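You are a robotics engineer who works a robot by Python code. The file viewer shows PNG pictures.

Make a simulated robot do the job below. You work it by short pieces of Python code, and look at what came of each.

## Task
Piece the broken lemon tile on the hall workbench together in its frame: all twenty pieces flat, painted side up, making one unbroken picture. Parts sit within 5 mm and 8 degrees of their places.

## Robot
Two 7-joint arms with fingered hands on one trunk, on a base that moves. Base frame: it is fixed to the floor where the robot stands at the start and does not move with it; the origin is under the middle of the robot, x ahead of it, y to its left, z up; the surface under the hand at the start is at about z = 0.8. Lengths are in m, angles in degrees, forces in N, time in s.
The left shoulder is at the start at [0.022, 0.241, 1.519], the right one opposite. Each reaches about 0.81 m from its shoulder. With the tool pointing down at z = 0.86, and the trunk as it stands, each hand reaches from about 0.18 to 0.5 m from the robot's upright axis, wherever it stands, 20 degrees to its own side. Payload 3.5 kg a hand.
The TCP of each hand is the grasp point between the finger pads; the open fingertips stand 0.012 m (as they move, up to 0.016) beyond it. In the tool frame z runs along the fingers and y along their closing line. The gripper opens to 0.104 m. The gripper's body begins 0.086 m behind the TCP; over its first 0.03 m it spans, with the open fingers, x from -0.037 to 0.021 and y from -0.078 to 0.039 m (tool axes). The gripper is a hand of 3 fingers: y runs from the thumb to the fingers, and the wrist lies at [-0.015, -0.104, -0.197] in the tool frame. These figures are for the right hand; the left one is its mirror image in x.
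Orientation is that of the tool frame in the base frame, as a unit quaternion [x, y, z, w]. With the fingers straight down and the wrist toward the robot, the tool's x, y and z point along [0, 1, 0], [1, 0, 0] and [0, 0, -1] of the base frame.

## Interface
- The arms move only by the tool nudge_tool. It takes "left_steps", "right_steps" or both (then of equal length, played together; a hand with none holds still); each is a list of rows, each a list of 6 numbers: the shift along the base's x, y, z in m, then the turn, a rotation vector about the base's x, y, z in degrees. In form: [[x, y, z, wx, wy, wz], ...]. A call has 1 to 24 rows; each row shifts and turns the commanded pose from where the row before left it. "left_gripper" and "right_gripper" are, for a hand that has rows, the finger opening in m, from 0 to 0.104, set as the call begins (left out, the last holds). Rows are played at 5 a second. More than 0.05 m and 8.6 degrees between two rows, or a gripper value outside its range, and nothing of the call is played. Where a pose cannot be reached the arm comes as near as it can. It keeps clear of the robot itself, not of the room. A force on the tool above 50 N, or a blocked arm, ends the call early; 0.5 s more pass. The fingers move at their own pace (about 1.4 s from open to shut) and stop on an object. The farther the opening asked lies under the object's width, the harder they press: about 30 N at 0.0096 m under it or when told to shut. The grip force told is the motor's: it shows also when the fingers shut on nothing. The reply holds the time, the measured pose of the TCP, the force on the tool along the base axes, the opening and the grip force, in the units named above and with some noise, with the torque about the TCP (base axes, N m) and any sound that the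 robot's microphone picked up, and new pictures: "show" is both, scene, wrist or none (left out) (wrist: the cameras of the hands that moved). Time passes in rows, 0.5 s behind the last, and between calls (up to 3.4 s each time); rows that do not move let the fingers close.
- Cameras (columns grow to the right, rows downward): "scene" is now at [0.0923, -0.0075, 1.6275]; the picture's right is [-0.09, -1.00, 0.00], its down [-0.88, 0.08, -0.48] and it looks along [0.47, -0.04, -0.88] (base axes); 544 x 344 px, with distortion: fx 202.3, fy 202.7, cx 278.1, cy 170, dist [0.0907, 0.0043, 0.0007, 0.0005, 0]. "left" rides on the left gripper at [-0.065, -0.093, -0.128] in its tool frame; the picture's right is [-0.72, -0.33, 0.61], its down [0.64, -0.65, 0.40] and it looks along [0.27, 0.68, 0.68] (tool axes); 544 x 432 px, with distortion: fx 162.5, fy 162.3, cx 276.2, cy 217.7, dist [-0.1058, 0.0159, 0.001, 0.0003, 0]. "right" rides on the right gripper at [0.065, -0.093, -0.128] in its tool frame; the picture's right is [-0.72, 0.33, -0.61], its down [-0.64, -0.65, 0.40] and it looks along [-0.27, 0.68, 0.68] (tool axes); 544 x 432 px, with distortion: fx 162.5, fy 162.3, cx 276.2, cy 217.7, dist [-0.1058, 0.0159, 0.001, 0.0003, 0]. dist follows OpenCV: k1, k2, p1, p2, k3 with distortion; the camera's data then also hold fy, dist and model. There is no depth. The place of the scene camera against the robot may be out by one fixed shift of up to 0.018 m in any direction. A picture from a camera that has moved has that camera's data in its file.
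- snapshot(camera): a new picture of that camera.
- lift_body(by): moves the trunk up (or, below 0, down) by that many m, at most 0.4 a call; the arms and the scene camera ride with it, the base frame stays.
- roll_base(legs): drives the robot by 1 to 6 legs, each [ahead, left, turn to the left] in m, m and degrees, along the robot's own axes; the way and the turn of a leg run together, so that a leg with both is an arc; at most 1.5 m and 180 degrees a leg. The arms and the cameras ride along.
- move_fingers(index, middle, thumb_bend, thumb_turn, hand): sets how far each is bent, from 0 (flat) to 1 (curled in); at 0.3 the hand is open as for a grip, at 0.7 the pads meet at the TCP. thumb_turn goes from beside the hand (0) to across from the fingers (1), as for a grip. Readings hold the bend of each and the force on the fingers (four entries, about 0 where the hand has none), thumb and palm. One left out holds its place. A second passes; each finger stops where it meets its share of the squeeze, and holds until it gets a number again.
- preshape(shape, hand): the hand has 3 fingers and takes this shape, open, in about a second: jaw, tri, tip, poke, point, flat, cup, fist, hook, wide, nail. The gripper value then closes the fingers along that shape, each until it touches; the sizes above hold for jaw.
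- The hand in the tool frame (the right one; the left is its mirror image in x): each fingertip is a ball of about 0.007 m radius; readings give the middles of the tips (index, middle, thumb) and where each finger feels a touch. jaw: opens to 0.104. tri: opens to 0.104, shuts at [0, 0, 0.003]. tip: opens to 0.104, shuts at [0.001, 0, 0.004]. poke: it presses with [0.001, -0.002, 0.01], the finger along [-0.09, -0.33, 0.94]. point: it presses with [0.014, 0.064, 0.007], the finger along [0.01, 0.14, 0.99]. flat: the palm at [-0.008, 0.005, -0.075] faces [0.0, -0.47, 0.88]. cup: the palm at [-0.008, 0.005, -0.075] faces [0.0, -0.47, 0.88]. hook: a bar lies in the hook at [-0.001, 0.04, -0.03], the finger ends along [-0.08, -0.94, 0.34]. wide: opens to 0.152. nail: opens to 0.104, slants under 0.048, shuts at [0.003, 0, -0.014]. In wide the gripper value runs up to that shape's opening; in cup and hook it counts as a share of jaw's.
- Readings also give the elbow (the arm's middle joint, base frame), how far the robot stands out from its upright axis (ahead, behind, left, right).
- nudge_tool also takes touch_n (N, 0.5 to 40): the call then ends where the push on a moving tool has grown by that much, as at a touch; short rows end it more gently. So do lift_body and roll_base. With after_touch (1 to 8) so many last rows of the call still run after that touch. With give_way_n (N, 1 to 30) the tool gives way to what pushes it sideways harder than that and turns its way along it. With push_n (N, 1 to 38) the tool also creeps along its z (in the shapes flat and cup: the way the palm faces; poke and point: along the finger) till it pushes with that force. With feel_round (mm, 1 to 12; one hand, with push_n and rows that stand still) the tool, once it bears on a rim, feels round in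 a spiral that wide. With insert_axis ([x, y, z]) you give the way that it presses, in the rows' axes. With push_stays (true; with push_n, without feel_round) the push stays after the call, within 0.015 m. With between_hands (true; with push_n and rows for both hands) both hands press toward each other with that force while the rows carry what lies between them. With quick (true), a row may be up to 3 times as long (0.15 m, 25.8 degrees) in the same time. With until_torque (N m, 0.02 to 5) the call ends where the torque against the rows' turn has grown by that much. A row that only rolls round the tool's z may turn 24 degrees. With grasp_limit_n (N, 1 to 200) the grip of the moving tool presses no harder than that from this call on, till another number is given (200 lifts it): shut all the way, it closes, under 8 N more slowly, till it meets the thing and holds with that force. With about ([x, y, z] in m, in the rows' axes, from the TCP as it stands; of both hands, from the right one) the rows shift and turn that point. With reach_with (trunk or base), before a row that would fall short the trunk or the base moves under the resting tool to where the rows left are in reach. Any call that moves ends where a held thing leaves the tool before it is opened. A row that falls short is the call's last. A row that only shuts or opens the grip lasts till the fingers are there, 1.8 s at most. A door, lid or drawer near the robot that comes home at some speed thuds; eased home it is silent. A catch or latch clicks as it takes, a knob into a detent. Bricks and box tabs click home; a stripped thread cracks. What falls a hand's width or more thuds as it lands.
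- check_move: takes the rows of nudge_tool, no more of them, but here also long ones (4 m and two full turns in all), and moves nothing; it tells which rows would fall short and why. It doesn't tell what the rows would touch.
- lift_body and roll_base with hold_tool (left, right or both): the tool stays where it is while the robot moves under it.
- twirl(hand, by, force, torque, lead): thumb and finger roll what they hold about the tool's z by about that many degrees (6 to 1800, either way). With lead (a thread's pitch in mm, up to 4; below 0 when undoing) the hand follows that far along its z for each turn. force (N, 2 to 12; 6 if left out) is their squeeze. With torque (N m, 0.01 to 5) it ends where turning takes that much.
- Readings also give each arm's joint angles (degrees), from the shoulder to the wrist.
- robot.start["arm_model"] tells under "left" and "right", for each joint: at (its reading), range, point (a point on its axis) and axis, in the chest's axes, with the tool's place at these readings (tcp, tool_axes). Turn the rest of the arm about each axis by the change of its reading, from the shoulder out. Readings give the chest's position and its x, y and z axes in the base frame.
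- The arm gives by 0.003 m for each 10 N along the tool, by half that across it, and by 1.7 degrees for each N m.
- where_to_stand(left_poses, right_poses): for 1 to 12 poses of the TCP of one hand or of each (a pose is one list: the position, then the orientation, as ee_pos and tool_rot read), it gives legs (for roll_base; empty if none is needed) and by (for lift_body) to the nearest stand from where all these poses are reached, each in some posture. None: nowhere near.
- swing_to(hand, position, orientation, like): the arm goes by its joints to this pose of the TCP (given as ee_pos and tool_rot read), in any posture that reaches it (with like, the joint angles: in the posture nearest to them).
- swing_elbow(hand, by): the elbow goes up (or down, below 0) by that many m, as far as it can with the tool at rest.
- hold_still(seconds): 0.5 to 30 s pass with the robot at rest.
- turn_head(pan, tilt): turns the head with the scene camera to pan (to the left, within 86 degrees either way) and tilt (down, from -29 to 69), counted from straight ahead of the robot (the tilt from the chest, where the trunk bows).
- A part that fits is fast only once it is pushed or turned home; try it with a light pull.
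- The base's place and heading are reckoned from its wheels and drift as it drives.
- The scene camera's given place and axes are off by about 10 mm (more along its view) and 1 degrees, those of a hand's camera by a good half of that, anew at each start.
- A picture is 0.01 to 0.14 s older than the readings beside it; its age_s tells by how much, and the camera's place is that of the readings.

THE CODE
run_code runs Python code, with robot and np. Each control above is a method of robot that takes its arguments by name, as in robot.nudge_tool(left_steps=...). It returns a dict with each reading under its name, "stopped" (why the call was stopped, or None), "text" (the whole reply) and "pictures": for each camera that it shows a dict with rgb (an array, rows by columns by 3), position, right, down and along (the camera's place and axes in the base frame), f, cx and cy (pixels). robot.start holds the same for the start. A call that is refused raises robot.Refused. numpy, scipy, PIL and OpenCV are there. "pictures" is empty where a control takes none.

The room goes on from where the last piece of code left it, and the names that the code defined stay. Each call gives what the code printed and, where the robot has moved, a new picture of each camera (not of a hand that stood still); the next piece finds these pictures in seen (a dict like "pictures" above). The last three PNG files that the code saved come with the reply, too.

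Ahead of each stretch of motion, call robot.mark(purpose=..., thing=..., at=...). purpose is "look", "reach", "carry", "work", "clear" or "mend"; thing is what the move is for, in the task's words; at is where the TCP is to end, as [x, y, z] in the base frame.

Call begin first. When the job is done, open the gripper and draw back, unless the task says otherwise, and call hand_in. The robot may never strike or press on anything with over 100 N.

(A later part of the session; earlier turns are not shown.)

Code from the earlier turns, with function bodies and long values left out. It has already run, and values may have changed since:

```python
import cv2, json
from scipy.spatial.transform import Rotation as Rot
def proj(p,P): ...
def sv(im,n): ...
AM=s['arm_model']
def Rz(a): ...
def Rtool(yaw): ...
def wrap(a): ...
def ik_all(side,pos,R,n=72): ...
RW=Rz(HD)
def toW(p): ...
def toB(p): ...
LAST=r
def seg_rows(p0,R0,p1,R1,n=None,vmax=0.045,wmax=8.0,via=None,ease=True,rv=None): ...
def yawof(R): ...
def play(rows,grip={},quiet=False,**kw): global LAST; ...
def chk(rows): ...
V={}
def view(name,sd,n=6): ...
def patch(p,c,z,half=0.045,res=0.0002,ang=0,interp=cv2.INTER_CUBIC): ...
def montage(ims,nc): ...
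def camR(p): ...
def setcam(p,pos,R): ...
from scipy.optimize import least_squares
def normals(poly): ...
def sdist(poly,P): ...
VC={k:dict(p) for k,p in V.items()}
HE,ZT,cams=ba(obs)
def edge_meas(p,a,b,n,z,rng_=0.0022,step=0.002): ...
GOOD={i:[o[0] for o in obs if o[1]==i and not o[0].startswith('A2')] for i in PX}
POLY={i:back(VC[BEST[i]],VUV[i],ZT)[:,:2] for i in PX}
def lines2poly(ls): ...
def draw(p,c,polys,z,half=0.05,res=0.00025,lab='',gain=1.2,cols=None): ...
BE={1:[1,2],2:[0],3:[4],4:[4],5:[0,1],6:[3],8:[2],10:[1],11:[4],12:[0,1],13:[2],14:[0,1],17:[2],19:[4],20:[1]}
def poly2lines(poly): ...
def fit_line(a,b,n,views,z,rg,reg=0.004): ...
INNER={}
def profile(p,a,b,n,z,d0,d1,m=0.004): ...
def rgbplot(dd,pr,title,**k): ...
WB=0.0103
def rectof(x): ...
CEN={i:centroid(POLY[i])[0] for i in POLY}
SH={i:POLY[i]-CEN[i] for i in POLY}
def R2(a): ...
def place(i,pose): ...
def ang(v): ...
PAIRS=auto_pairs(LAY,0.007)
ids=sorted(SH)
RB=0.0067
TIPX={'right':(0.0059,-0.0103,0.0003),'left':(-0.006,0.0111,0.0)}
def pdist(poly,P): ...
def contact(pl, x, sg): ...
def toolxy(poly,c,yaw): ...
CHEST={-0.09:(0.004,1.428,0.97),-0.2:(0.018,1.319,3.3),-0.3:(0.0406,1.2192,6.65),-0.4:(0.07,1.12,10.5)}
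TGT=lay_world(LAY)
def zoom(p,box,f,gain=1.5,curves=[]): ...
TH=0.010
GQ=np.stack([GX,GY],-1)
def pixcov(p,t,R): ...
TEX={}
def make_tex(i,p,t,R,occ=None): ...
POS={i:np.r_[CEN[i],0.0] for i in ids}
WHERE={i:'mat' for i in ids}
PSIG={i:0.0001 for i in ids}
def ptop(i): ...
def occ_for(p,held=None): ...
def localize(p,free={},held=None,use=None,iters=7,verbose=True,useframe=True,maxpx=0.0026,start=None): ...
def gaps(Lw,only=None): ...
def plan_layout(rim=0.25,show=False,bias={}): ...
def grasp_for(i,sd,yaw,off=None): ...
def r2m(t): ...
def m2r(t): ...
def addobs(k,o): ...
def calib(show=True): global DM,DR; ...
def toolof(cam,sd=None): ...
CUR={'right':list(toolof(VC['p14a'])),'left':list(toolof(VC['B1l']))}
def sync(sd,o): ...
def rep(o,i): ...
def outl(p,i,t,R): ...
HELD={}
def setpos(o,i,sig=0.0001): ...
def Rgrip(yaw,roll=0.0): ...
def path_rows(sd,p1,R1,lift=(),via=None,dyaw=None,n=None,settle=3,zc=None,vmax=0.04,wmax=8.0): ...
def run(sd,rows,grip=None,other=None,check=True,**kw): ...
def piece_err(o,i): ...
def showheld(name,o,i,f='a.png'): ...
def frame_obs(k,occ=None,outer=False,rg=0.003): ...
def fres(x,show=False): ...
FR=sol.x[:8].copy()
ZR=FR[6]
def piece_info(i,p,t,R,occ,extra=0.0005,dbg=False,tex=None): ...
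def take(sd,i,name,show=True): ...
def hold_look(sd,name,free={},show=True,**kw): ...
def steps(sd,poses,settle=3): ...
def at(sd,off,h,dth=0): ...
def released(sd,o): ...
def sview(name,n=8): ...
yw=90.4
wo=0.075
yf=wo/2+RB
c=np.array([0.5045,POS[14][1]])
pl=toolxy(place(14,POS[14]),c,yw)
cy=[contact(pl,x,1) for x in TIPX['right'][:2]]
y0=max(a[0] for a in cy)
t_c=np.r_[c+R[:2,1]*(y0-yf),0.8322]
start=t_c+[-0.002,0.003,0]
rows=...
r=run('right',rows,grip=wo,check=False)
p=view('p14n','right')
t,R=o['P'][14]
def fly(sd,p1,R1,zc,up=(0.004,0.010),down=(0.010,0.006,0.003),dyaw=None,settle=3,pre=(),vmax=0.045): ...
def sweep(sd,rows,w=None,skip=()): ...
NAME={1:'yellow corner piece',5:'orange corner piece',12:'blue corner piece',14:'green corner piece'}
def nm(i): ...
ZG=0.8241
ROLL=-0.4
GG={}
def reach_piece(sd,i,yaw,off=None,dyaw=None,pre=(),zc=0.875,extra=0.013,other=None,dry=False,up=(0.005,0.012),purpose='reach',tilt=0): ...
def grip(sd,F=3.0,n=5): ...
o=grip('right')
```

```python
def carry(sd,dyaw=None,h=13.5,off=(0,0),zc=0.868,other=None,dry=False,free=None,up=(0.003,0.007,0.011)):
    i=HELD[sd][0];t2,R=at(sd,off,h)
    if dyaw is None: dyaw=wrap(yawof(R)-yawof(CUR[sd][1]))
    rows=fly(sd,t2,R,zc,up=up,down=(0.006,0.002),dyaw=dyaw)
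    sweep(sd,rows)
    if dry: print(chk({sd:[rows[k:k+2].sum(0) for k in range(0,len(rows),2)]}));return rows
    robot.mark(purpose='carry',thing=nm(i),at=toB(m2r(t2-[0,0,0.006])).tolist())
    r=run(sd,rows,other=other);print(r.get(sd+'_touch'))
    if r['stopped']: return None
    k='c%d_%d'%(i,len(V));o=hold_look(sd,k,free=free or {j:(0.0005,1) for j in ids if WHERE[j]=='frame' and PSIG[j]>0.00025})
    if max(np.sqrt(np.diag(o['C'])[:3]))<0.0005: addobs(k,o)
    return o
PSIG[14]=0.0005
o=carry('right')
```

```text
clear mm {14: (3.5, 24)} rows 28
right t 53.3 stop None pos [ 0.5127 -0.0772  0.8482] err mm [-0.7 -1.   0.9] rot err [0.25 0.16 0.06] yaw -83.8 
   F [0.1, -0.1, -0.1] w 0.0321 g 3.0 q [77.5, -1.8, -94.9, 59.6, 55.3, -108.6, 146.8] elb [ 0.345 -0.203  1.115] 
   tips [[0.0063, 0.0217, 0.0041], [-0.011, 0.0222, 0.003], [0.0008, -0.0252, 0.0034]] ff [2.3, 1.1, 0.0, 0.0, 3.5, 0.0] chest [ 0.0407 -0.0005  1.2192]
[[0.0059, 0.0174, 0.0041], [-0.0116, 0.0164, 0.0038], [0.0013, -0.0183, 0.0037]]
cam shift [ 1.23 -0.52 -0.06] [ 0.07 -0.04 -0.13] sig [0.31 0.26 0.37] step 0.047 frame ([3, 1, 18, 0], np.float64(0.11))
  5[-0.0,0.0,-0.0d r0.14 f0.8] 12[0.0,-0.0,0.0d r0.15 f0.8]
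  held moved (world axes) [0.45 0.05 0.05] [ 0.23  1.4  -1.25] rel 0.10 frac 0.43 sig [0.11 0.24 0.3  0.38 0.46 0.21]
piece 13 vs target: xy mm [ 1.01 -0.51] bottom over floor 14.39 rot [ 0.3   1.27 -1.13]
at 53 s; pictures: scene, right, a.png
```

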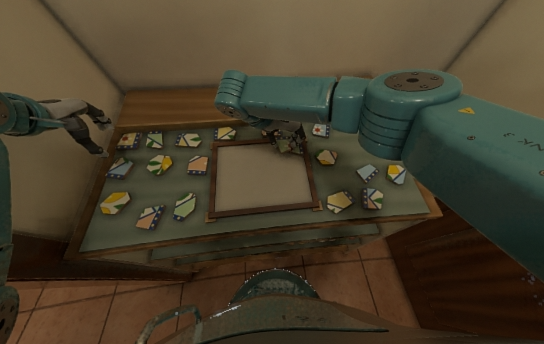

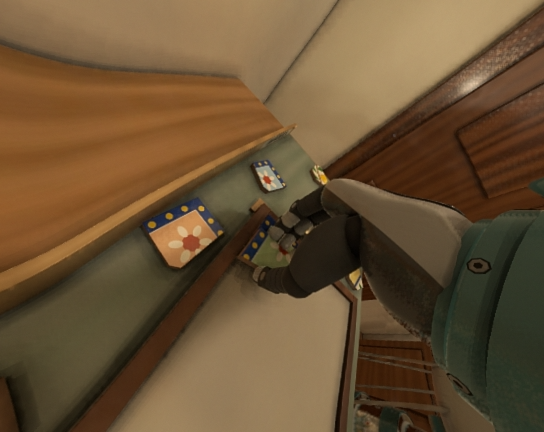

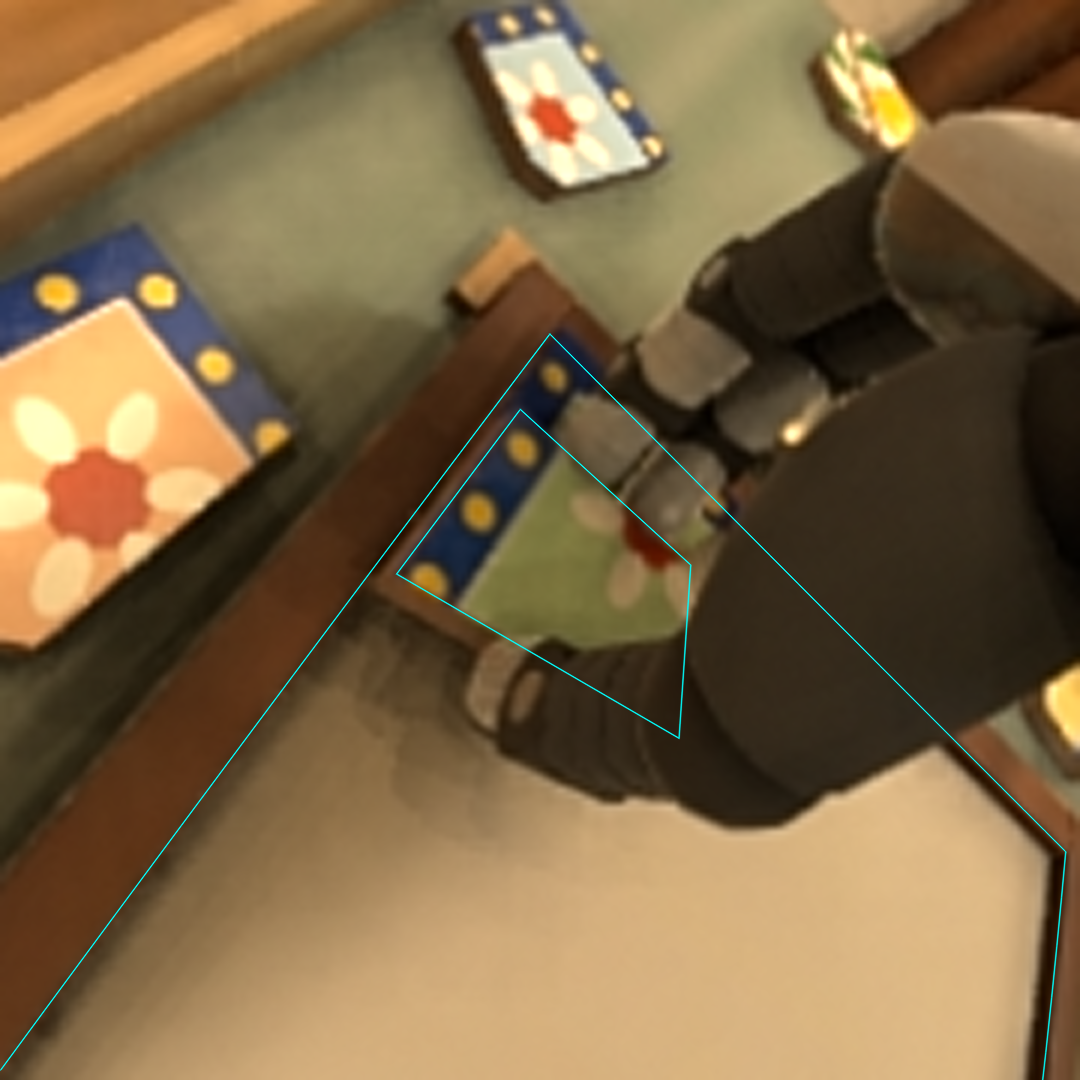

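```python
kk=list(V)[-1];print(kk);cam=o['cam'];VC[kk]=cam
ims=[]
rc=rectof(FR);n4,_=normals(rc)
for j,f0,f1,z in [(0,0.25,0.4,ZR),(0,0.45,0.55,ZR),(2,0.1,0.4,ZR),(2,0.6,0.9,ZR)]:
    a,b=rc[j],rc[(j+1)%4];tn=(cam['position'][:2]-a)@n4[j]/(cam['position'][2]-ZR)
    dd,pr=profile(cam,a+(b-a)*f0,a+(b-a)*f1,n4[j],z,-0.014,0.028,0.0);ims.append(rgbplot(dd,pr,'side %d %.2f tan %.2f'%(j,f0,tn),W=800,H=220,ymax=160))
sv(montage(ims,2),'a.png')
im=draw(cam,(0.53,-0.02),[rc,rectof(np.r_[FR[:3],FR[3]+0.014,FR[4]+0.014])],ZR,0.11,0.0002,gain=2.0);sv(im,'b.png')
print(cam['position'])
```

```text
c13_29
[0.5649 0.0199 0.9744]
at 53 s; pictures: a.png, b.png
```

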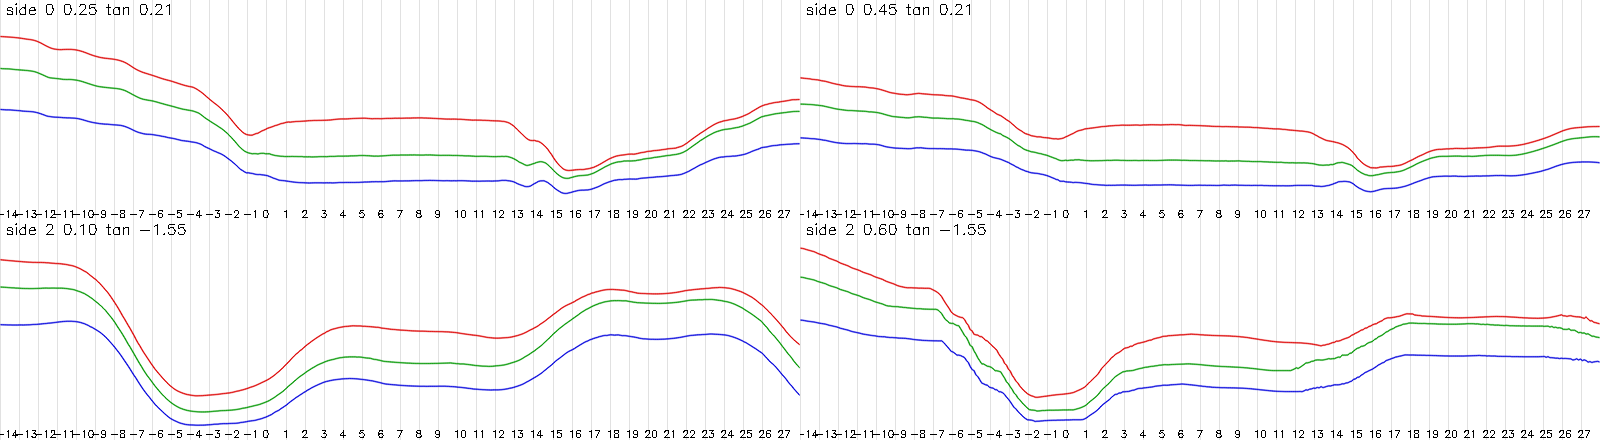

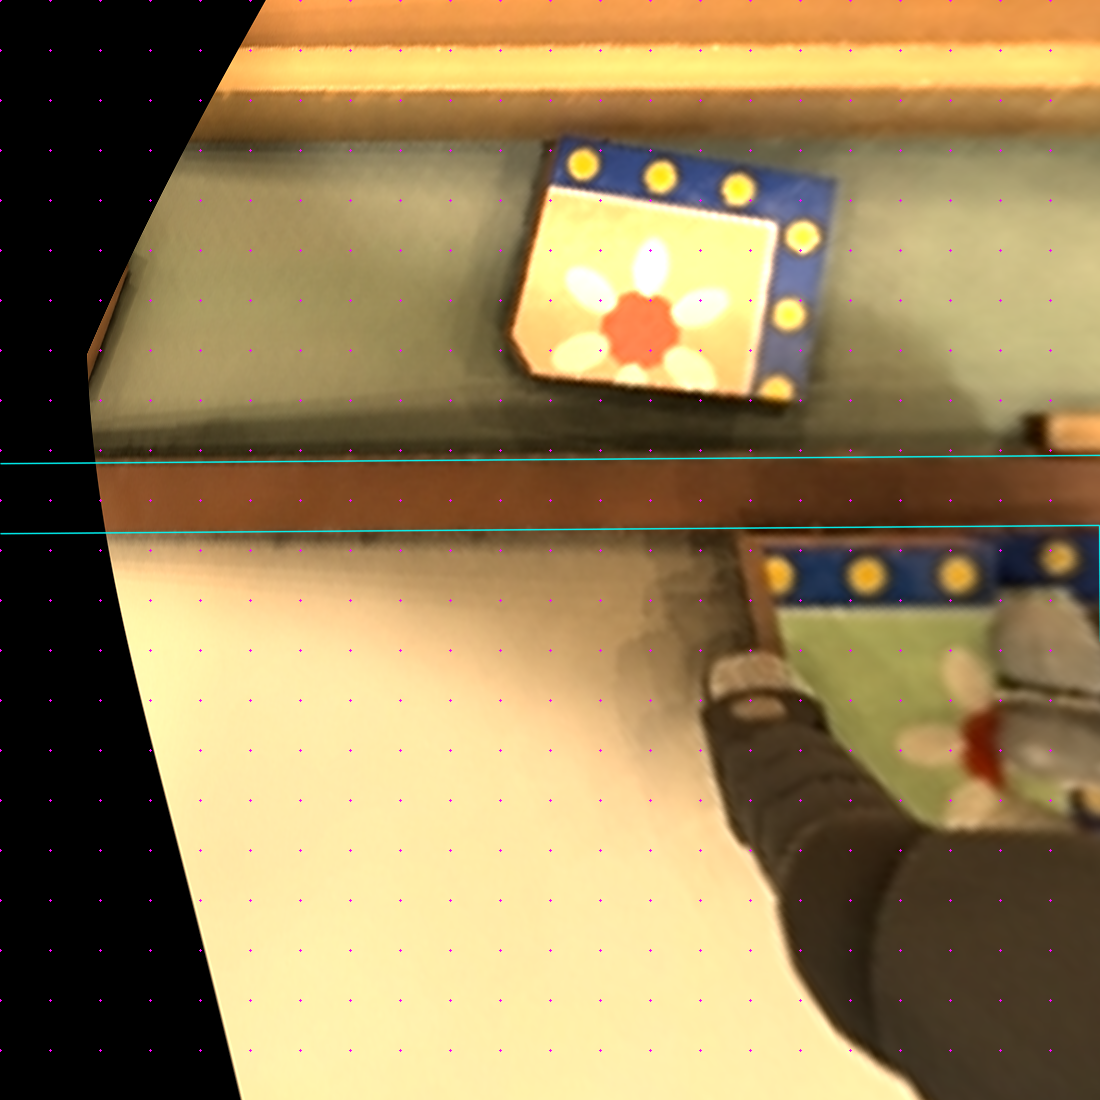

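```python
ZF=FR[5]-0.0003
def lower(sd,h,off=(0,0),via=None,dth=0,free=None,show=True,**kw):
    i=HELD[sd][0];t,R=CUR[sd];hw=(t+R@HELD[sd][1])[2];h0=(hw-TH-ZF)*1e3
    via=off if via is None else via
    if h0-h>2: ps=[at(sd,via,h0-0.25*(h0-h),dth),at(sd,via,h0-0.7*(h0-h),dth),at(sd,off,h,dth)]
    else: ps=[at(sd,off,h,dth)]
    r=run(sd,steps(sd,ps),check=False,**kw);print(r.get(sd+'_touch'),r.get(sd+'_mean force'))
    k='l%d_%d'%(i,len(V));o=hold_look(sd,k,free=free or {},show=show);o['name']=k;VC[k]=o['cam'];heldgaps(o,i);return o
def heldgaps(o,i):
    t,R=o['heldW'];tb=t-TH*R[:,2];L={j:POS[j] for j in ids if WHERE[j]=='frame'}
    for j in L:
        if j in o['P']: L[j]=np.r_[o['P'][j][0][:2],ang(o['P'][j][1][:2,0])]
    L[i]=np.r_[tb[:2],ang(R[:2,0])];print('gaps',{k:np.round(v,1).tolist() for k,v in gaps(L,[i]).items()})
o=lower('right',8.8,via=(-0.3,0.6))
```

```text
right t 54.6 stop None pos [ 0.5134 -0.0756  0.8415] err mm [ 1.  -0.   0.1] rot err [ 0.62  0.06 -0.24] yaw -83.0 
   F [0.6, -0.4, -0.2] w 0.0297 g 2.6 q [76.8, -1.4, -95.6, 61.1, 54.0, -107.9, 148.0] elb [ 0.342 -0.207  1.111] 
   tips [[0.0063, 0.0217, 0.0041], [-0.011, 0.0222, 0.003], [0.0011, -0.025, 0.0037]] ff [2.2, 1.2, 0.0, 0.0, 3.4, 0.0] chest [ 0.0407 -0.0005  1.2192]
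[[0.0056, 0.0171, 0.0054], [-0.0115, 0.0159, 0.0044], [0.0003, -0.0191, 0.0042]] [-0.01, 0.37, 0.14]
cam shift [ 1.51 -0.74 -0.51] [-0.   -0.08 -0.22] sig [0.31 0.25 0.34] step 0.009 frame ([4, 2, 17, 0], np.float64(0.2))
  5[-0.0,0.0,-0.0d r0.12 f0.8] 12[0.0,-0.0,0.0d r0.15 f0.8]
  held moved (world axes) [-0.37  0.46 -0.07] [-1.41  0.2   1.33] rel 0.11 frac 0.42 sig [0.11 0.25 0.31 0.44 0.53 0.24]
piece 13 vs target: xy mm [-0.46  0.51] bottom over floor 8.51 rot [-1.27  0.18  1.  ]
gaps {(13, 14): [1.2, 1.2], (13, 'F'): [1.7, 0.8]}
at 55 s; pictures: scene, right, a.png
```

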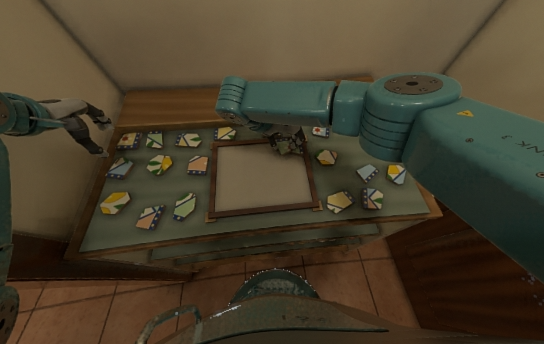

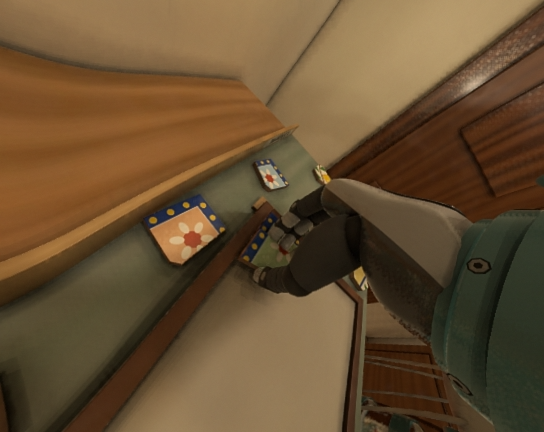

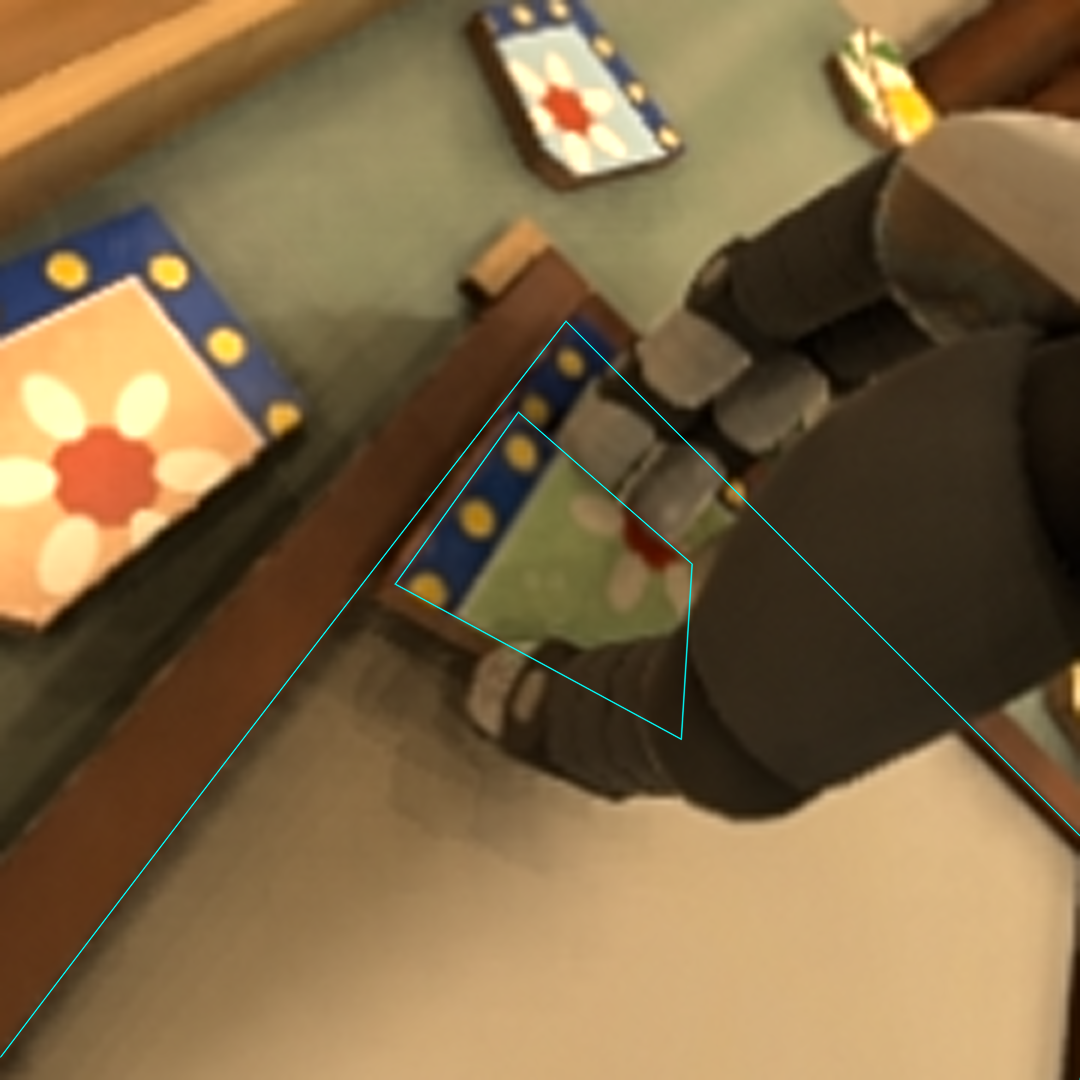

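```python
o=lower('right',8.4,show=False)
```

```text
right t 55.5 stop None pos [ 0.5142 -0.076   0.8425] err mm [1.4 0.2 1.3] rot err [ 0.16  0.1  -0.26] yaw -84.1 
   F [0.3, -0.7, 0.4] w 0.0305 g 3.0 q [76.7, -1.1, -94.9, 61.0, 54.3, -107.6, 148.6] elb [ 0.345 -0.205  1.109] 
   tips [[0.0063, 0.0217, 0.0041], [-0.011, 0.0222, 0.003], [0.0002, -0.0244, 0.0034]] ff [2.8, 1.7, 0.0, 0.0, 3.4, 0.0] chest [ 0.0407 -0.0005  1.2192]
[[0.0071, 0.0176, 0.0051], [-0.0131, 0.0185, 0.0068], [0.0006, -0.0187, 0.0038]] [0.06, 0.25, 0.7]
cam shift [ 1.74  0.5  -0.02] [-0.02 -0.02 -0.15] sig [0.31 0.26 0.35] step 0.089 frame ([5, 1, 17, 0], np.float64(0.21))
  5[0.0,-0.0,-0.0d r0.12 f0.8] 12[0.0,0.0,-0.0d r0.14 f0.8]
  held moved (world axes) [ 0.15 -0.13  0.03] [ 0.65 -0.47 -0.47] rel 0.10 frac 0.42 sig [0.11 0.24 0.31 0.4  0.47 0.21]
piece 13 vs target: xy mm [0.8  0.74] bottom over floor 8.81 rot [ 0.38 -0.38 -0.49]
gaps {(13, 14): [1.1, 2.2], (13, 'F'): [-0.3, -0.1]}
at 56 s; pictures: scene
```

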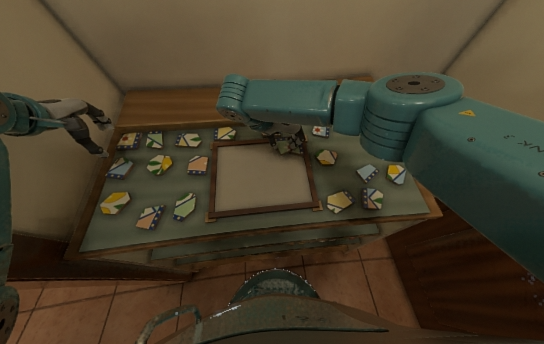

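```python
def trim(sd,d,dth=0,show=False):
    i=HELD[sd][0];r=run(sd,[[d[0]*1e-3,d[1]*1e-3,d[2]*1e-3,0,0,dth]]+[[0]*6]*2,check=False);print(r.get(sd+'_touch'),r.get(sd+'_mean force'))
    k='t%d_%d'%(i,len(V));o=hold_look(sd,k,show=show);o['name']=k;VC[k]=o['cam'];heldgaps(o,i);return o
print(CUR['right'][0])
o=trim('right',(-0.9,-0.8,0.3),0.3);print(CUR['right'][0])
```

```text
[ 0.5108 -0.0753  0.8406]
right t 56.2 stop None pos [ 0.5135 -0.0768  0.8412] err mm [ 1.6  0.2 -0.3] rot err [0.15 0.21 0.02] yaw -83.5 
   F [-0.3, 1.0, 0.0] w 0.0305 g 2.6 q [76.7, -0.6, -95.0, 62.0, 54.1, -107.7, 148.6] elb [ 0.344 -0.209  1.111] 
   tips [[0.0063, 0.0217, 0.0041], [-0.011, 0.0222, 0.003], [0.0002, -0.0244, 0.0034]] ff [2.6, 1.5, 0.0, 0.0, 3.4, 0.0] chest [ 0.0408 -0.0004  1.2192]
[[0.0061, 0.0169, 0.0052], [-0.0119, 0.0162, 0.0058], [-0.0001, -0.019, 0.004]] [-0.27, 0.42, 0.23]
cam shift [ 1.73 -0.34 -0.58] [ 0.04 -0.01 -0.2 ] sig [0.31 0.25 0.35] step 0.012 frame ([6, 1, 17, 0], np.float64(0.16))
  5[0.0,0.0,-0.0d r0.12 f0.8] 12[0.0,-0.0,-0.0d r0.14 f0.8]
  held moved (world axes) [ 0.04  0.02 -0.01] [ 0.09 -0.1  -0.16] rel 0.10 frac 0.42 sig [0.11 0.24 0.31 0.4  0.48 0.22]
piece 13 vs target: xy mm [-0.38 -0.08] bottom over floor 8.89 rot [ 0.42 -0.48 -0.12]
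gaps {(13, 14): [0.5, 1.4], (13, 'F'): [1.0, 1.0]}
[ 0.5096 -0.0761  0.8407]
at 56 s; pictures: scene
```

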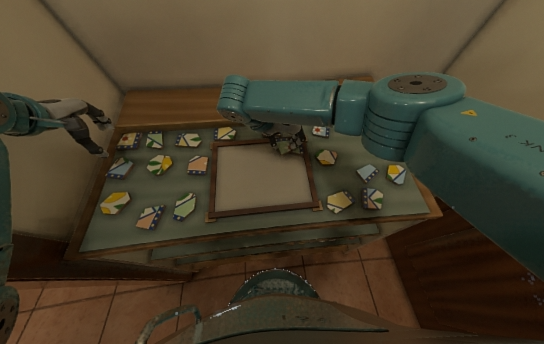

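```python
def near(i): return [a if b==i else b for a,j,b,k in PAIRS if i in (a,b)]
def commit(o,js,sig=0.0002):
    for j in js:
        if j in o['P'] and o['sig'][j][:2].max()<0.0006: setpos(o,j,max(sig,0.6*o['sig'][j][:2].max()))
def status(only=None):
    L={j:POS[j] for j in ids if WHERE[j]=='frame'};print('gaps',{k:np.round(v,1).tolist() for k,v in gaps(L,only).items()})
def showframe(o,f='a.png'):
    sv(draw(o['cam'],FR[:2],[rectof(FR)]+[place(j,POS[j]) for j in ids if WHERE[j]=='frame'],ZF+TH,0.14,0.00028,gain=1.6),f)
def release(sd,o,extra=0.006,rise=(0.004,0.009,0.009),w=None):
    i=HELD[sd][0];released(sd,o);p0=POS[i].copy()
    robot.mark(purpose='clear',thing=nm(i),at=toB(m2r(CUR[sd][0]+[0,0,sum(rise)])).tolist())
    r=run(sd,[[0]*6]*3+[[0,0,d,0,0,0] for d in rise],grip=w or GG[sd]['w']+extra,check=False)
    k='r%d_%d'%(i,len(V));p=view(k,sd);nb=[j for j in near(i) if WHERE[j]=='frame']
    fr={j:(0.0004,0.8) for j in nb};fr[i]=[0.0012,0.0012,0.001,0.03,0.03,0.04]
    o1=localize(p,free=fr,verbose=False)
    if i in o1['P']: rep(o1,i)
    fr[i]=(0.0015,2.5);o=localize(p,free=fr);sync(sd,o);commit(o,nb+[i]);o['name']=k;VC[k]=o['cam']
    print('shift on release',np.round((POS[i]-p0)*[1e3,1e3,1],2));status([i])
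    sv(zoom(p,(175,160,355,340) if sd=='right' else (189,160,369,340),5.5,1.6,[outl(o['cam'],j,*o['P'][j]) for j in o['P'] if WHERE[j]=='frame']),'a.png')
    return o
o=release('right',o)
```

```text
right t 58.7 stop None pos [ 0.5109 -0.0768  0.8651] err mm [-1.   0.2  1.6] rot err [0.26 0.1  0.  ] yaw -83.5 
   F [0.5, -0.2, 0.8] w 0.043 g 0.1 q [78.4, 0.7, -93.3, 65.6, 55.0, -110.7, 149.1] elb [ 0.346 -0.215  1.12 ] 
   tips [[0.0059, 0.0279, 0.0038], [-0.0116, 0.0278, 0.0046], [0.0, -0.0285, 0.0036]] ff [0.0, 0.0, 0.0, 0.0, 0.1, 0.0] chest [ 0.0408 -0.0004  1.2192]
13 [ 0.5094 -0.0732  0.8297] [   0.84    0.81 -129.47] sig [0.2  0.4  0.64 0.57 0.52 0.2 ]
cam shift [ 0.38 -0.69 -0.79] [ 0.02 -0.04 -0.11] sig [0.34 0.28 0.35] step 0.003 frame ([1, 0, 18, 0], np.float64(0.12))
  5[-0.0,0.0,-0.0d r0.14 f0.8] 12[0.0,-0.0,-0.1d r0.13 f0.8] 13[-0.0,0.4,0.2d r0.12 f0.6] 14[0.5,0.4,-0.2d r0.15 f0.6]
shift on release [-0.02  0.38  0.17]
gaps {(13, 14): [0.6, 1.2], (13, 'F'): [1.2, 1.0]}
at 59 s; pictures: scene, right, a.png
```

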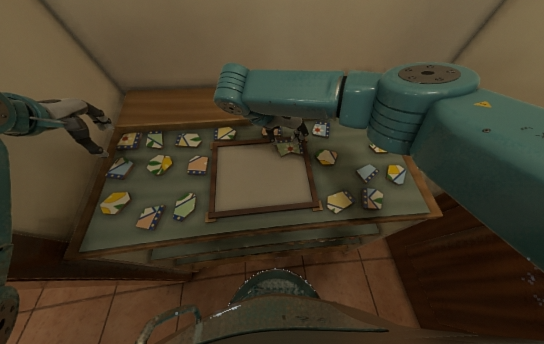

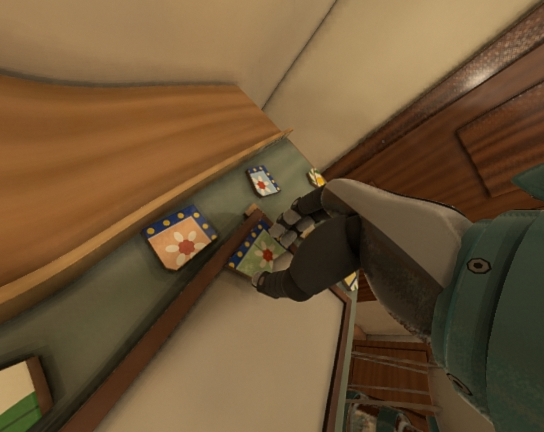

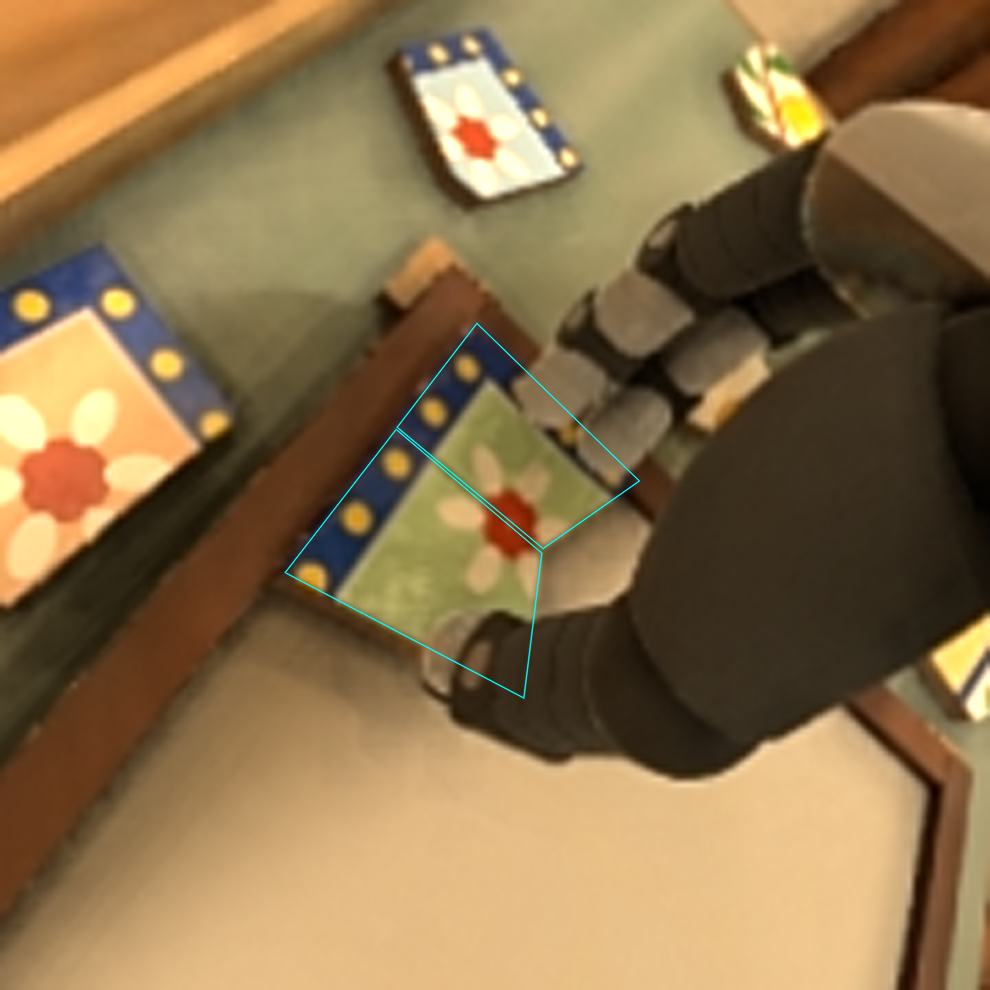

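```python
ZF=0.8294-TH
cam=o['cam'];pl=place(13,POS[13]);j=[q for q in PAIRS if q[0]==13 and q[2]==14][0][1];a,b=pl[j],pl[(j+1)%4];n=normals(pl)[0][j]
if a[0]<b[0]: a,b=b,a
ims=[]
dd,pr=profile(cam,a+(b-a)*0.27,a+(b-a)*0.45,n,ZF+TH,-0.006,0.006,0.0);ims.append(rgbplot(dd,pr,'joint',W=700,H=400,ymax=130))
ims.append(cv2.resize(np.clip(patch(cam,(0.51,-0.09),ZF+TH,0.035,0.0001)*1.8,0,255).astype(np.uint8),(700,400*7//4))[150:550])
sv(montage(ims,2),'a.png')
# edge bias against pixel size, raw and in linear light
def lin(p):
    q=dict(p);q['rgb']=(np.clip(p['rgb'],0,255)/255)**2.2*500;q.pop('spl',None);q.pop('up',None);return q
for mode in ('raw','lin'):
    X=[];Y=[]
    vs={k:(VC[k] if mode=='raw' else lin(VC[k])) for k in ['A0r','A1r','A3r','A0l','A1l','A3l','B1r','B1l','B2r','p14a','p14c','p14h']}
    for i in [3,7,9,15,16,17,18,20,8,10]:
        n,L=normals(POLY[i])
        for j in range(len(n)):
            if j in BE.get(i,[]) or L[j]<0.02: continue
            rec=[]
            for k,p in vs.items():
                if k not in GOOD[i] and not (k.startswith('p14') and i in (16,17,15)): continue
                m=edge_meas(p,POLY[i][j],POLY[i][(j+1)%len(n)],n[j],ZT,0.0015)
                if len(m)>4:
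                    m=m[m[:,2]>=np.median(m[:,2])]
                    if np.median(m[:,2])>20 and np.median(m[:,3])<0.0035: rec.append((np.median(m[:,3])*1e3,np.median(m[:,1])*1e3))
            if len(rec)>2: rec=np.array(rec);X.append(rec[:,0]-rec[:,0].mean());Y.append(rec[:,1]-rec[:,1].mean());X[-1]=np.c_[X[-1],np.full(len(rec),rec[:,0].mean()),np.full(len(rec),rec[:,1].mean())]
    X=np.concatenate(X);Y=np.concatenate(Y);sl=least_squares(lambda s_:Y-s_[0]*X[:,0],[0],loss='cauchy',f_scale=0.1).x[0]
    print(mode,'slope',sl,'n',len(Y),'scatter',np.median(np.abs(Y-sl*X[:,0])),'mean offset at ps=0',X[:,2].mean()-sl*X[:,1].mean())
```

```text
raw slope 0.09753903344629668 n 196 scatter 0.12183031937311548 mean offset at ps=0 -0.1339380057765276
lin slope -0.09860557900959505 n 195 scatter 0.1051884301020452 mean offset at ps=0 -0.11106644935538795
at 59 s; pictures: a.png
```

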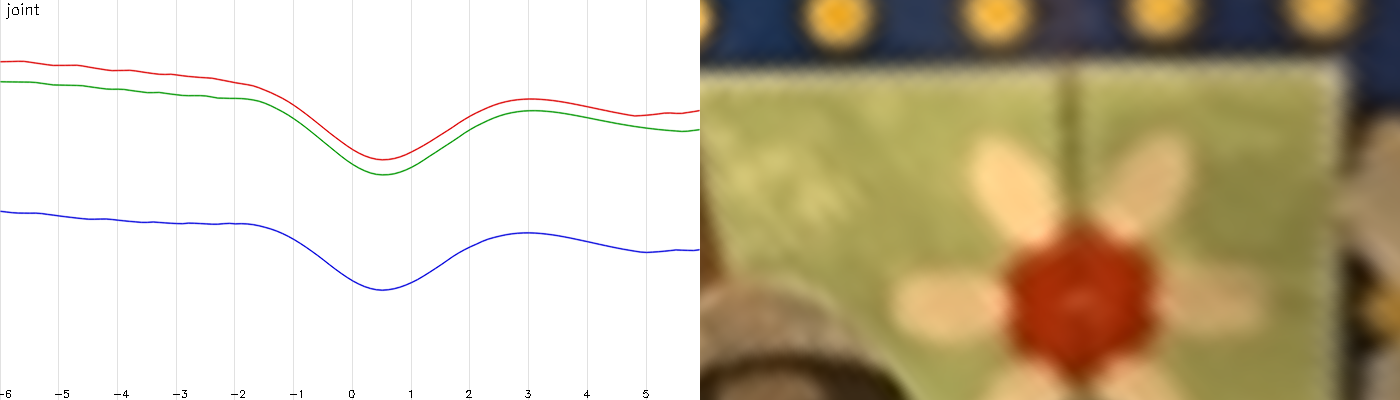

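```python
VIS={i:[VC[k] for k in set(GOOD[i])] for i in ids}
_em=edge_meas
def edge_meas(p,a,b,n,z,rng_=0.0022,step=0.002):
    m=_em(p,a,b,n,z,rng_,step)
    if len(m) and 'occ' in p:
        P=a+(b-a)*m[:,:1];uv=np.round(proj(p,np.c_[P,np.full(len(P),z)])).astype(int);m=m[p['occ'][uv[:,1].clip(0,431),uv[:,0].clip(0,543)]==0]
    if len(m) and p.get('debias',True): m=m.copy();m[:,1]-=0.1*m[:,3]
    return m
def virt(cam,i,t,R,occ):
    q=setcam(cam,R.T@(cam['position']-t)+np.r_[CEN[i],ZT],R.T@camR(cam));q['occ']=cv2.dilate(occ,np.ones((5,5),np.uint8));return q
def reshape_piece(i,rg=0.0013):
    poly=SH[i]+CEN[i];n,L=normals(poly);ls=poly2lines(poly);old=list(ls)
    for j in range(len(poly)):
        if j in BE.get(i,[]): continue
        ls[j]=fit_line(poly[j],poly[(j+1)%len(poly)],n[j],VIS[i],ZT,rg)
    if i in BE:
        li=list(ls)
        for j in BE[i]: li[j]=INNER[i][j]
        pl=lines2poly(li)
        for j in BE[i]:
            INNER[i][j]=fit_line(pl[j],pl[(j+1)%len(pl)],li[j][0],VIS[i],ZT,0.001,0.001)
        if len(BE[i])==2:
            j0,j1=BE[i];a0,a1=ang(INNER[i][j0][0]),ang(INNER[i][j1][0]);e=wrap(a0-a1-90)/2
            for j,a in ((j0,a0-e),(j1,a1+e)):
                nn=R2(a)[:,0];mid=(pl[j]+pl[(j+1)%len(pl)])/2;mid=mid+INNER[i][j][0]*(INNER[i][j][1]-mid@INNER[i][j][0]);INNER[i][j]=(nn,nn@mid)
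        for j in BE[i]: ls[j]=(INNER[i][j][0],INNER[i][j][1]+WB)
    new=lines2poly(ls);d=np.linalg.norm(new-poly,axis=1).max();SH[i]=new-CEN[i];return d
def learn(o,held=None,verbose=True):
    cam=o['cam'];occ=occ_for(cam,held);msg=[]
    for i,(t,R) in o['P'].items():
        if WHERE[i]!='mat' or o['infos'][i]['rel']>0.22: continue
        s_=np.sqrt(np.linalg.eigvalsh(pixcov(cam,t,R)).max())
        if s_>0.0013: continue
        VIS[i].append(virt(cam,i,t,R,occ));tx=make_tex(i,cam,t,R,occ);ins=sdist(SH[i],GQ)<0
        if tx['ok'][ins].mean()>max(0.97*TEX[i]['ok'][ins].mean(),0.8) and np.trace(tx['C'])<0.8*np.trace(TEX[i]['C']) and o['infos'][i]['rel']<0.18: TEX[i]=tx;msg.append(i)
    if verbose and msg: print('sharper templates',msg)
WB=0.0108
sav=dict(WHERE)
for k in ['p14a','p14k','p14n','r13_%d'%(len(V)-1)]:
    WHERE[13]='frame' if k.startswith('r13') else 'hand';WHERE[14]='hand' if k=='p14a' else 'frame'
    oo=localize(V[k],verbose=False,free={14:(0.002,2)});learn(oo)
WHERE.update(sav)
print({i:round(reshape_piece(i)*1e3,2) for i in ids})
plan_layout(rim=0.3,show=True)
def q4of(sd,p,R):
    c=toW(LAST['chest position']);Rc=RW.T@np.array(LAST['chest axes']).T;Q,E,W=ik_all(sd,Rc.T@(m2r(p)-c),Rc.T@R,72);return (round(Q[0,3]),len(Q)) if len(Q) else None
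for sd,i,yw in [('right',5,81),('right',5,84),('right',12,-108),('right',12,-115),('right',12,72),('left',1,87),('left',4,79),('left',3,81)]:
    g=grasp_for(i,sd,yw);print(i,sd,yw,g['angs'],q4of(sd,np.r_[g['tcp'],ZG],Rtool(yw)))
```

```text
sharper templates [17]
sharper templates [12, 16]
sharper templates [5]
{1: np.float64(0.47), 2: np.float64(0.36), 3: np.float64(0.44), 4: np.float64(0.45), 5: np.float64(0.75), 6: np.float64(0.64), 7: np.float64(0.16), 8: np.float64(0.46), 9: np.float64(0.13), 10: np.float64(0.35), 11: np.float64(0.54), 12: np.float64(0.56), 13: np.float64(0.45), 14: np.float64(0.6), 15: np.float64(0.67), 16: np.float64(0.38), 17: np.float64(0.37), 18: np.float64(0.67), 19: np.float64(0.54), 20: np.float64(0.81)}
planned gaps min -0.04 mean 0.81 max 2.21
{(1, 20): [1.0, 0.5], (1, 4): [1.1, 0.9], (3, 20): [0.5, 0.7], (3, 7): [1.0, 0.7], (3, 15): [0.9, 1.4], (2, 3): [0.6, 0.6], (2, 13): [0.5, 1.1], (2, 11): [1.3, 0.9], (2, 15): [0.8, 0.9], (11, 13): [1.1, 0.9], (11, 14): [1.1, 1.4], (11, 15): [1.0, 1.2], (11, 16): [1.7, 1.0], (10, 11): [0.7, 0.9], (10, 16): [1.0, 0.6], (5, 10): [0.9, 0.8], (5, 8): [0.5, 0.5], (5, 16): [1.2, 1.4], (8, 19): [1.0, 1.0], (8, 9): [0.6, 0.6], (8, 16): [1.4, 1.5], (17, 19): [1.3, 1.1], (17, 18): [1.0, 1.1], (12, 17): [1.1, 1.0], (12, 18): [1.2, 1.0], (6, 12): [0.6, 0.7], (6, 18): [1.1, 0.7], (6, 7): [0.2, 2.2], (4, 20): [1.0, 1.0], (4, 6): [0.7, 0.8], (4, 7): [1.1, 1.2], (18, 19): [1.1, 1.7], (7, 20): [0.8, 1.6], (7, 18): [1.0, 1.5], (7, 9): [0.6, 0.7], (7, 15): [0.9, 0.8], (9, 19): [1.1, 0.9], (9, 18): [0.7, 0.9], (9, 15): [1.1, 0.8], (9, 16): [0.7, 1.1], (15, 16): [0.9, 1.0], (1, 'L'): [0.3, 0.5], (1, 'F'): [0.4, 0.7], (20, 'F'): [0.6, 0.5], (3, 'F'): [0.7, 0.2], (2, 'F'): [0.7, 0.3], (11, 'R'): [0.5, 0.4], (10, 'R'): [0.3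, 0.3], (5, 'R'): [0.1, 0.1], (5, 'N'): [0.4, 0.5], (8, 'N'): [0.3, 0.4], (19, 'N'): [0.5, 0.5], (17, 'N'): [0.6, 0.6], (12, 'N'): [0.3, 0.4], (12, 'L'): [0.3, 0.4], (6, 'L'): [0.2, -0.0], (4, 'L'): [0.7, 0.5]}
5 right 81 [-5, -5, 0] (37, 69)
5 right 84 [-8, -8, 3] (32, 75)
12 right -108 [3, 3, 11] None
12 right -115 [10, 10, 4] None
12 right 72 [-11, -11, -3] (57, 103)
1 left 87 [-9, -9, -2] (56, 82)
4 left 79 [10, 10, 9] (20, 45)
3 left 81 [0, 0, 0] (58, 59)
at 59 s; pictures: none, as the robot has not moved
```

```python
def chest_at(lift,turn):
    ls=sorted(CHEST);x,z,a=[np.interp(lift,ls,[CHEST[l][k] for l in ls]) for k in range(3)]
    return Rz(turn)@np.array([x,0,z]),Rz(turn)@Rot.from_euler('y',a,degrees=True).as_matrix()
def iksum(sd,p,yaw,lift,turn):
    c,Rc=chest_at(lift,turn);Q,E,W=ik_all(sd,Rc.T@(m2r(p)-c),Rc.T@Rtool(yaw),120)
    if not len(Q): return 'none(%.3f)'%np.linalg.norm(W-[0.02,0.2405*(1 if sd=='left' else -1),0])
    sg=1 if sd=='left' else -1;Ew=E@Rc.T+c;ok=(Q[:,5]<0)&((sg*E[:,1]>0.19)|((E[:,0]>0.24)&(sg*E[:,1]>0.08)))&(E[:,2]<0.05)
    if not ok.any(): return 'q4 %d noelb'%Q[0,3]
    rg=np.array(AM[sd]['range']);m=np.minimum(Q-rg[:,0],rg[:,1]-Q)[:,[0,1,2,4,5,6]].min(1)[ok];b=m.argmax()
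    return 'q4 %d m%d z%.2f'%(Q[0,3],m[b],Ew[ok][b,2])
PL=[(12,'right',-110),(5,'right',82),(1,'left',87),(2,'left',92),(4,'left',79),(3,'left',81),(11,'left',-90),(10,'left',-105),(8,'left',-12),(19,'right',-51),(20,'right',21),(17,'right',27),(18,'right',60),(9,'left',57),(6,'left',72)]
for i,sd,yw in PL:
    g=grasp_for(i,sd,yw);y2=yw+TGT[i][2]
    print(i,sd[0],yw,'pick ',[iksum(sd,np.r_[g['tcp'],ZG],yw,*c) for c in [(-0.3,0),(-0.35,0),(-0.3,10),(-0.3,-10),(-0.3,-15)]])
    print('      %4.0f place'%wrap(y2),[iksum(sd,np.r_[TGT[i][:2],0.845],y2,*c) for c in [(-0.3,0),(-0.35,0),(-0.3,10),(-0.3,-10),(-0.3,-15)]])
```

```text
12 r -110 pick  ['none(0.589)', 'q4 43 m19 z1.13', 'q4 51 m16 z1.14', 'none(0.630)', 'none(0.650)']
        85 place ['q4 98 m36 z1.07', 'q4 106 m37 z1.05', 'q4 108 m49 z1.08', 'q4 87 m24 z1.07', 'q4 81 m18 z1.06']
5 r 82 pick  ['q4 35 m31 z1.11', 'q4 54 m40 z1.09', 'q4 60 m53 z1.11', 'none(0.612)', 'none(0.632)']
         2 place ['q4 131 m29 z1.13', 'q4 140 m25 z1.14', 'q4 138 m26 z0.92', 'q4 123 m33 z1.12', 'q4 119 m35 z1.12']
1 l 87 pick  ['q4 56 m33 z1.15', 'q4 69 m28 z1.14', 'q4 25 m27 z1.11', 'q4 72 m32 z1.17', 'q4 78 m32 z1.17']
       -92 place ['q4 73 m53 z1.12', 'q4 83 m57 z1.09', 'q4 55 m34 z1.12', 'q4 86 m62 z1.11', 'q4 92 m63 z1.11']
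2 l 92 pick  ['q4 51 m30 z1.15', 'q4 65 m26 z1.15', 'none(0.589)', 'q4 69 m28 z1.17', 'q4 76 m25 z1.17']
        93 place ['none(0.606)', 'none(0.583)', 'none(0.642)', 'q4 37 m9 z1.13', 'q4 51 m8 z1.19']
4 l 79 pick  ['q4 19 m7 z1.11', 'q4 47 m18 z1.11', 'none(0.621)', 'q4 54 m26 z1.16', 'q4 64 m23 z1.16']
        81 place ['q4 81 m10 z1.15', 'q4 90 m6 z1.13', 'q4 67 m13 z1.15', 'q4 93 m3 z1.12', 'q4 99 noelb']
3 l 81 pick  ['q4 58 m28 z1.15', 'q4 71 m24 z1.15', 'q4 30 m13 z1.11', 'q4 75 m25 z1.16', 'q4 82 m22 z1.16']
         1 place ['q4 93 m37 z1.10', 'q4 101 m36 z1.12', 'q4 81 m24 z1.08', 'q4 104 m37 z1.14', 'q4 109 m35 z1.15']
11 l -90 pick  ['q4 111 m66 z1.10', 'q4 120 m64 z1.09', 'q4 102 m61 z1.09', 'q4 119 m72 z1.13', 'q4 122 m68 z1.14']
        24 place ['q4 70 m10 z1.07', 'q4 79 m11 z1.07', 'none(0.538)', 'q4 83 m21 z1.14', 'q4 88 m24 z1.16']
10 l -105 pick  ['q4 105 m56 z1.13', 'q4 114 m54 z1.11', 'q4 96 m53 z1.12', 'q4 112 m57 z1.14', 'q4 115 m40 z1.08']
       -90 place ['q4 79 m30 z1.09', 'q4 88 m32 z1.07', 'q4 64 m15 z1.09', 'q4 91 m44 z1.10', 'q4 97 m51 z1.10']
8 l -12 pick  ['q4 111 m56 z1.10', 'q4 120 m51 z1.08', 'q4 100 m56 z1.09', 'q4 119 m56 z1.12', 'q4 123 m56 z1.13']
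        -3 place ['q4 108 m23 z1.12', 'q4 115 m20 z1.13', 'q4 100 m19 z1.03', 'q4 115 m25 z1.16', 'q4 119 m23 z1.17']
19 r -51 pick  ['q4 134 m21 z0.92', 'none(0.233)', 'q4 141 m21 z0.94', 'q4 127 m21 z0.91', 'q4 123 m22 z1.16']
        54 place ['q4 121 m55 z1.06', 'q4 129 m51 z1.05', 'q4 129 m54 z1.08', 'q4 112 m44 z1.06', 'q4 107 m39 z1.06']
20 r 21 pick  ['q4 137 m56 z1.10', 'none(0.222)', 'none(0.243)', 'q4 130 m56 z1.08', 'q4 126 m56 z1.07']
        85 place ['q4 67 m34 z1.11', 'q4 78 m38 z1.08', 'q4 82 m50 z1.11', 'q4 47 m16 z1.11', 'q4 31 m4 z1.12']
17 r 27 pick  ['q4 118 m75 z1.11', 'q4 127 m70 z1.09', 'q4 124 m46 z0.98', 'q4 110 m72 z1.09', 'q4 106 m71 z1.08']
        -9 place ['q4 108 m19 z1.14', 'q4 115 m17 z1.14', 'q4 116 m22 z1.18', 'q4 101 m15 z1.08', 'q4 97 m13 z1.03']
18 r 60 pick  ['q4 98 m64 z1.11', 'q4 107 m62 z1.09', 'q4 103 m44 z1.04', 'q4 90 m63 z1.10', 'q4 85 m61 z1.10']
       -11 place ['q4 103 m22 z1.14', 'q4 111 m20 z1.14', 'q4 112 m24 z1.17', 'q4 95 m17 z1.07', 'q4 90 m13 z1.03']
9 l 57 pick  ['q4 123 m27 z1.16', 'q4 132 m23 z1.14', 'q4 114 m29 z1.16', 'q4 129 m27 z1.17', 'q4 132 m29 z1.18']
       -11 place ['q4 111 m35 z1.14', 'q4 119 m33 z1.14', 'q4 102 m29 z1.04', 'q4 120 m31 z1.15', 'q4 124 m29 z1.15']
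6 l 72 pick  ['q4 96 m31 z1.17', 'q4 105 m27 z1.15', 'q4 84 m33 z1.16', 'q4 105 m30 z1.17', 'q4 109 m30 z1.18']
        -3 place ['q4 122 m34 z1.14', 'q4 130 m32 z1.14', 'q4 113 m38 z1.13', 'q4 130 m30 z1.14', 'q4 134 m28 z1.14']
at 59 s; pictures: none, as the robot has not moved
```

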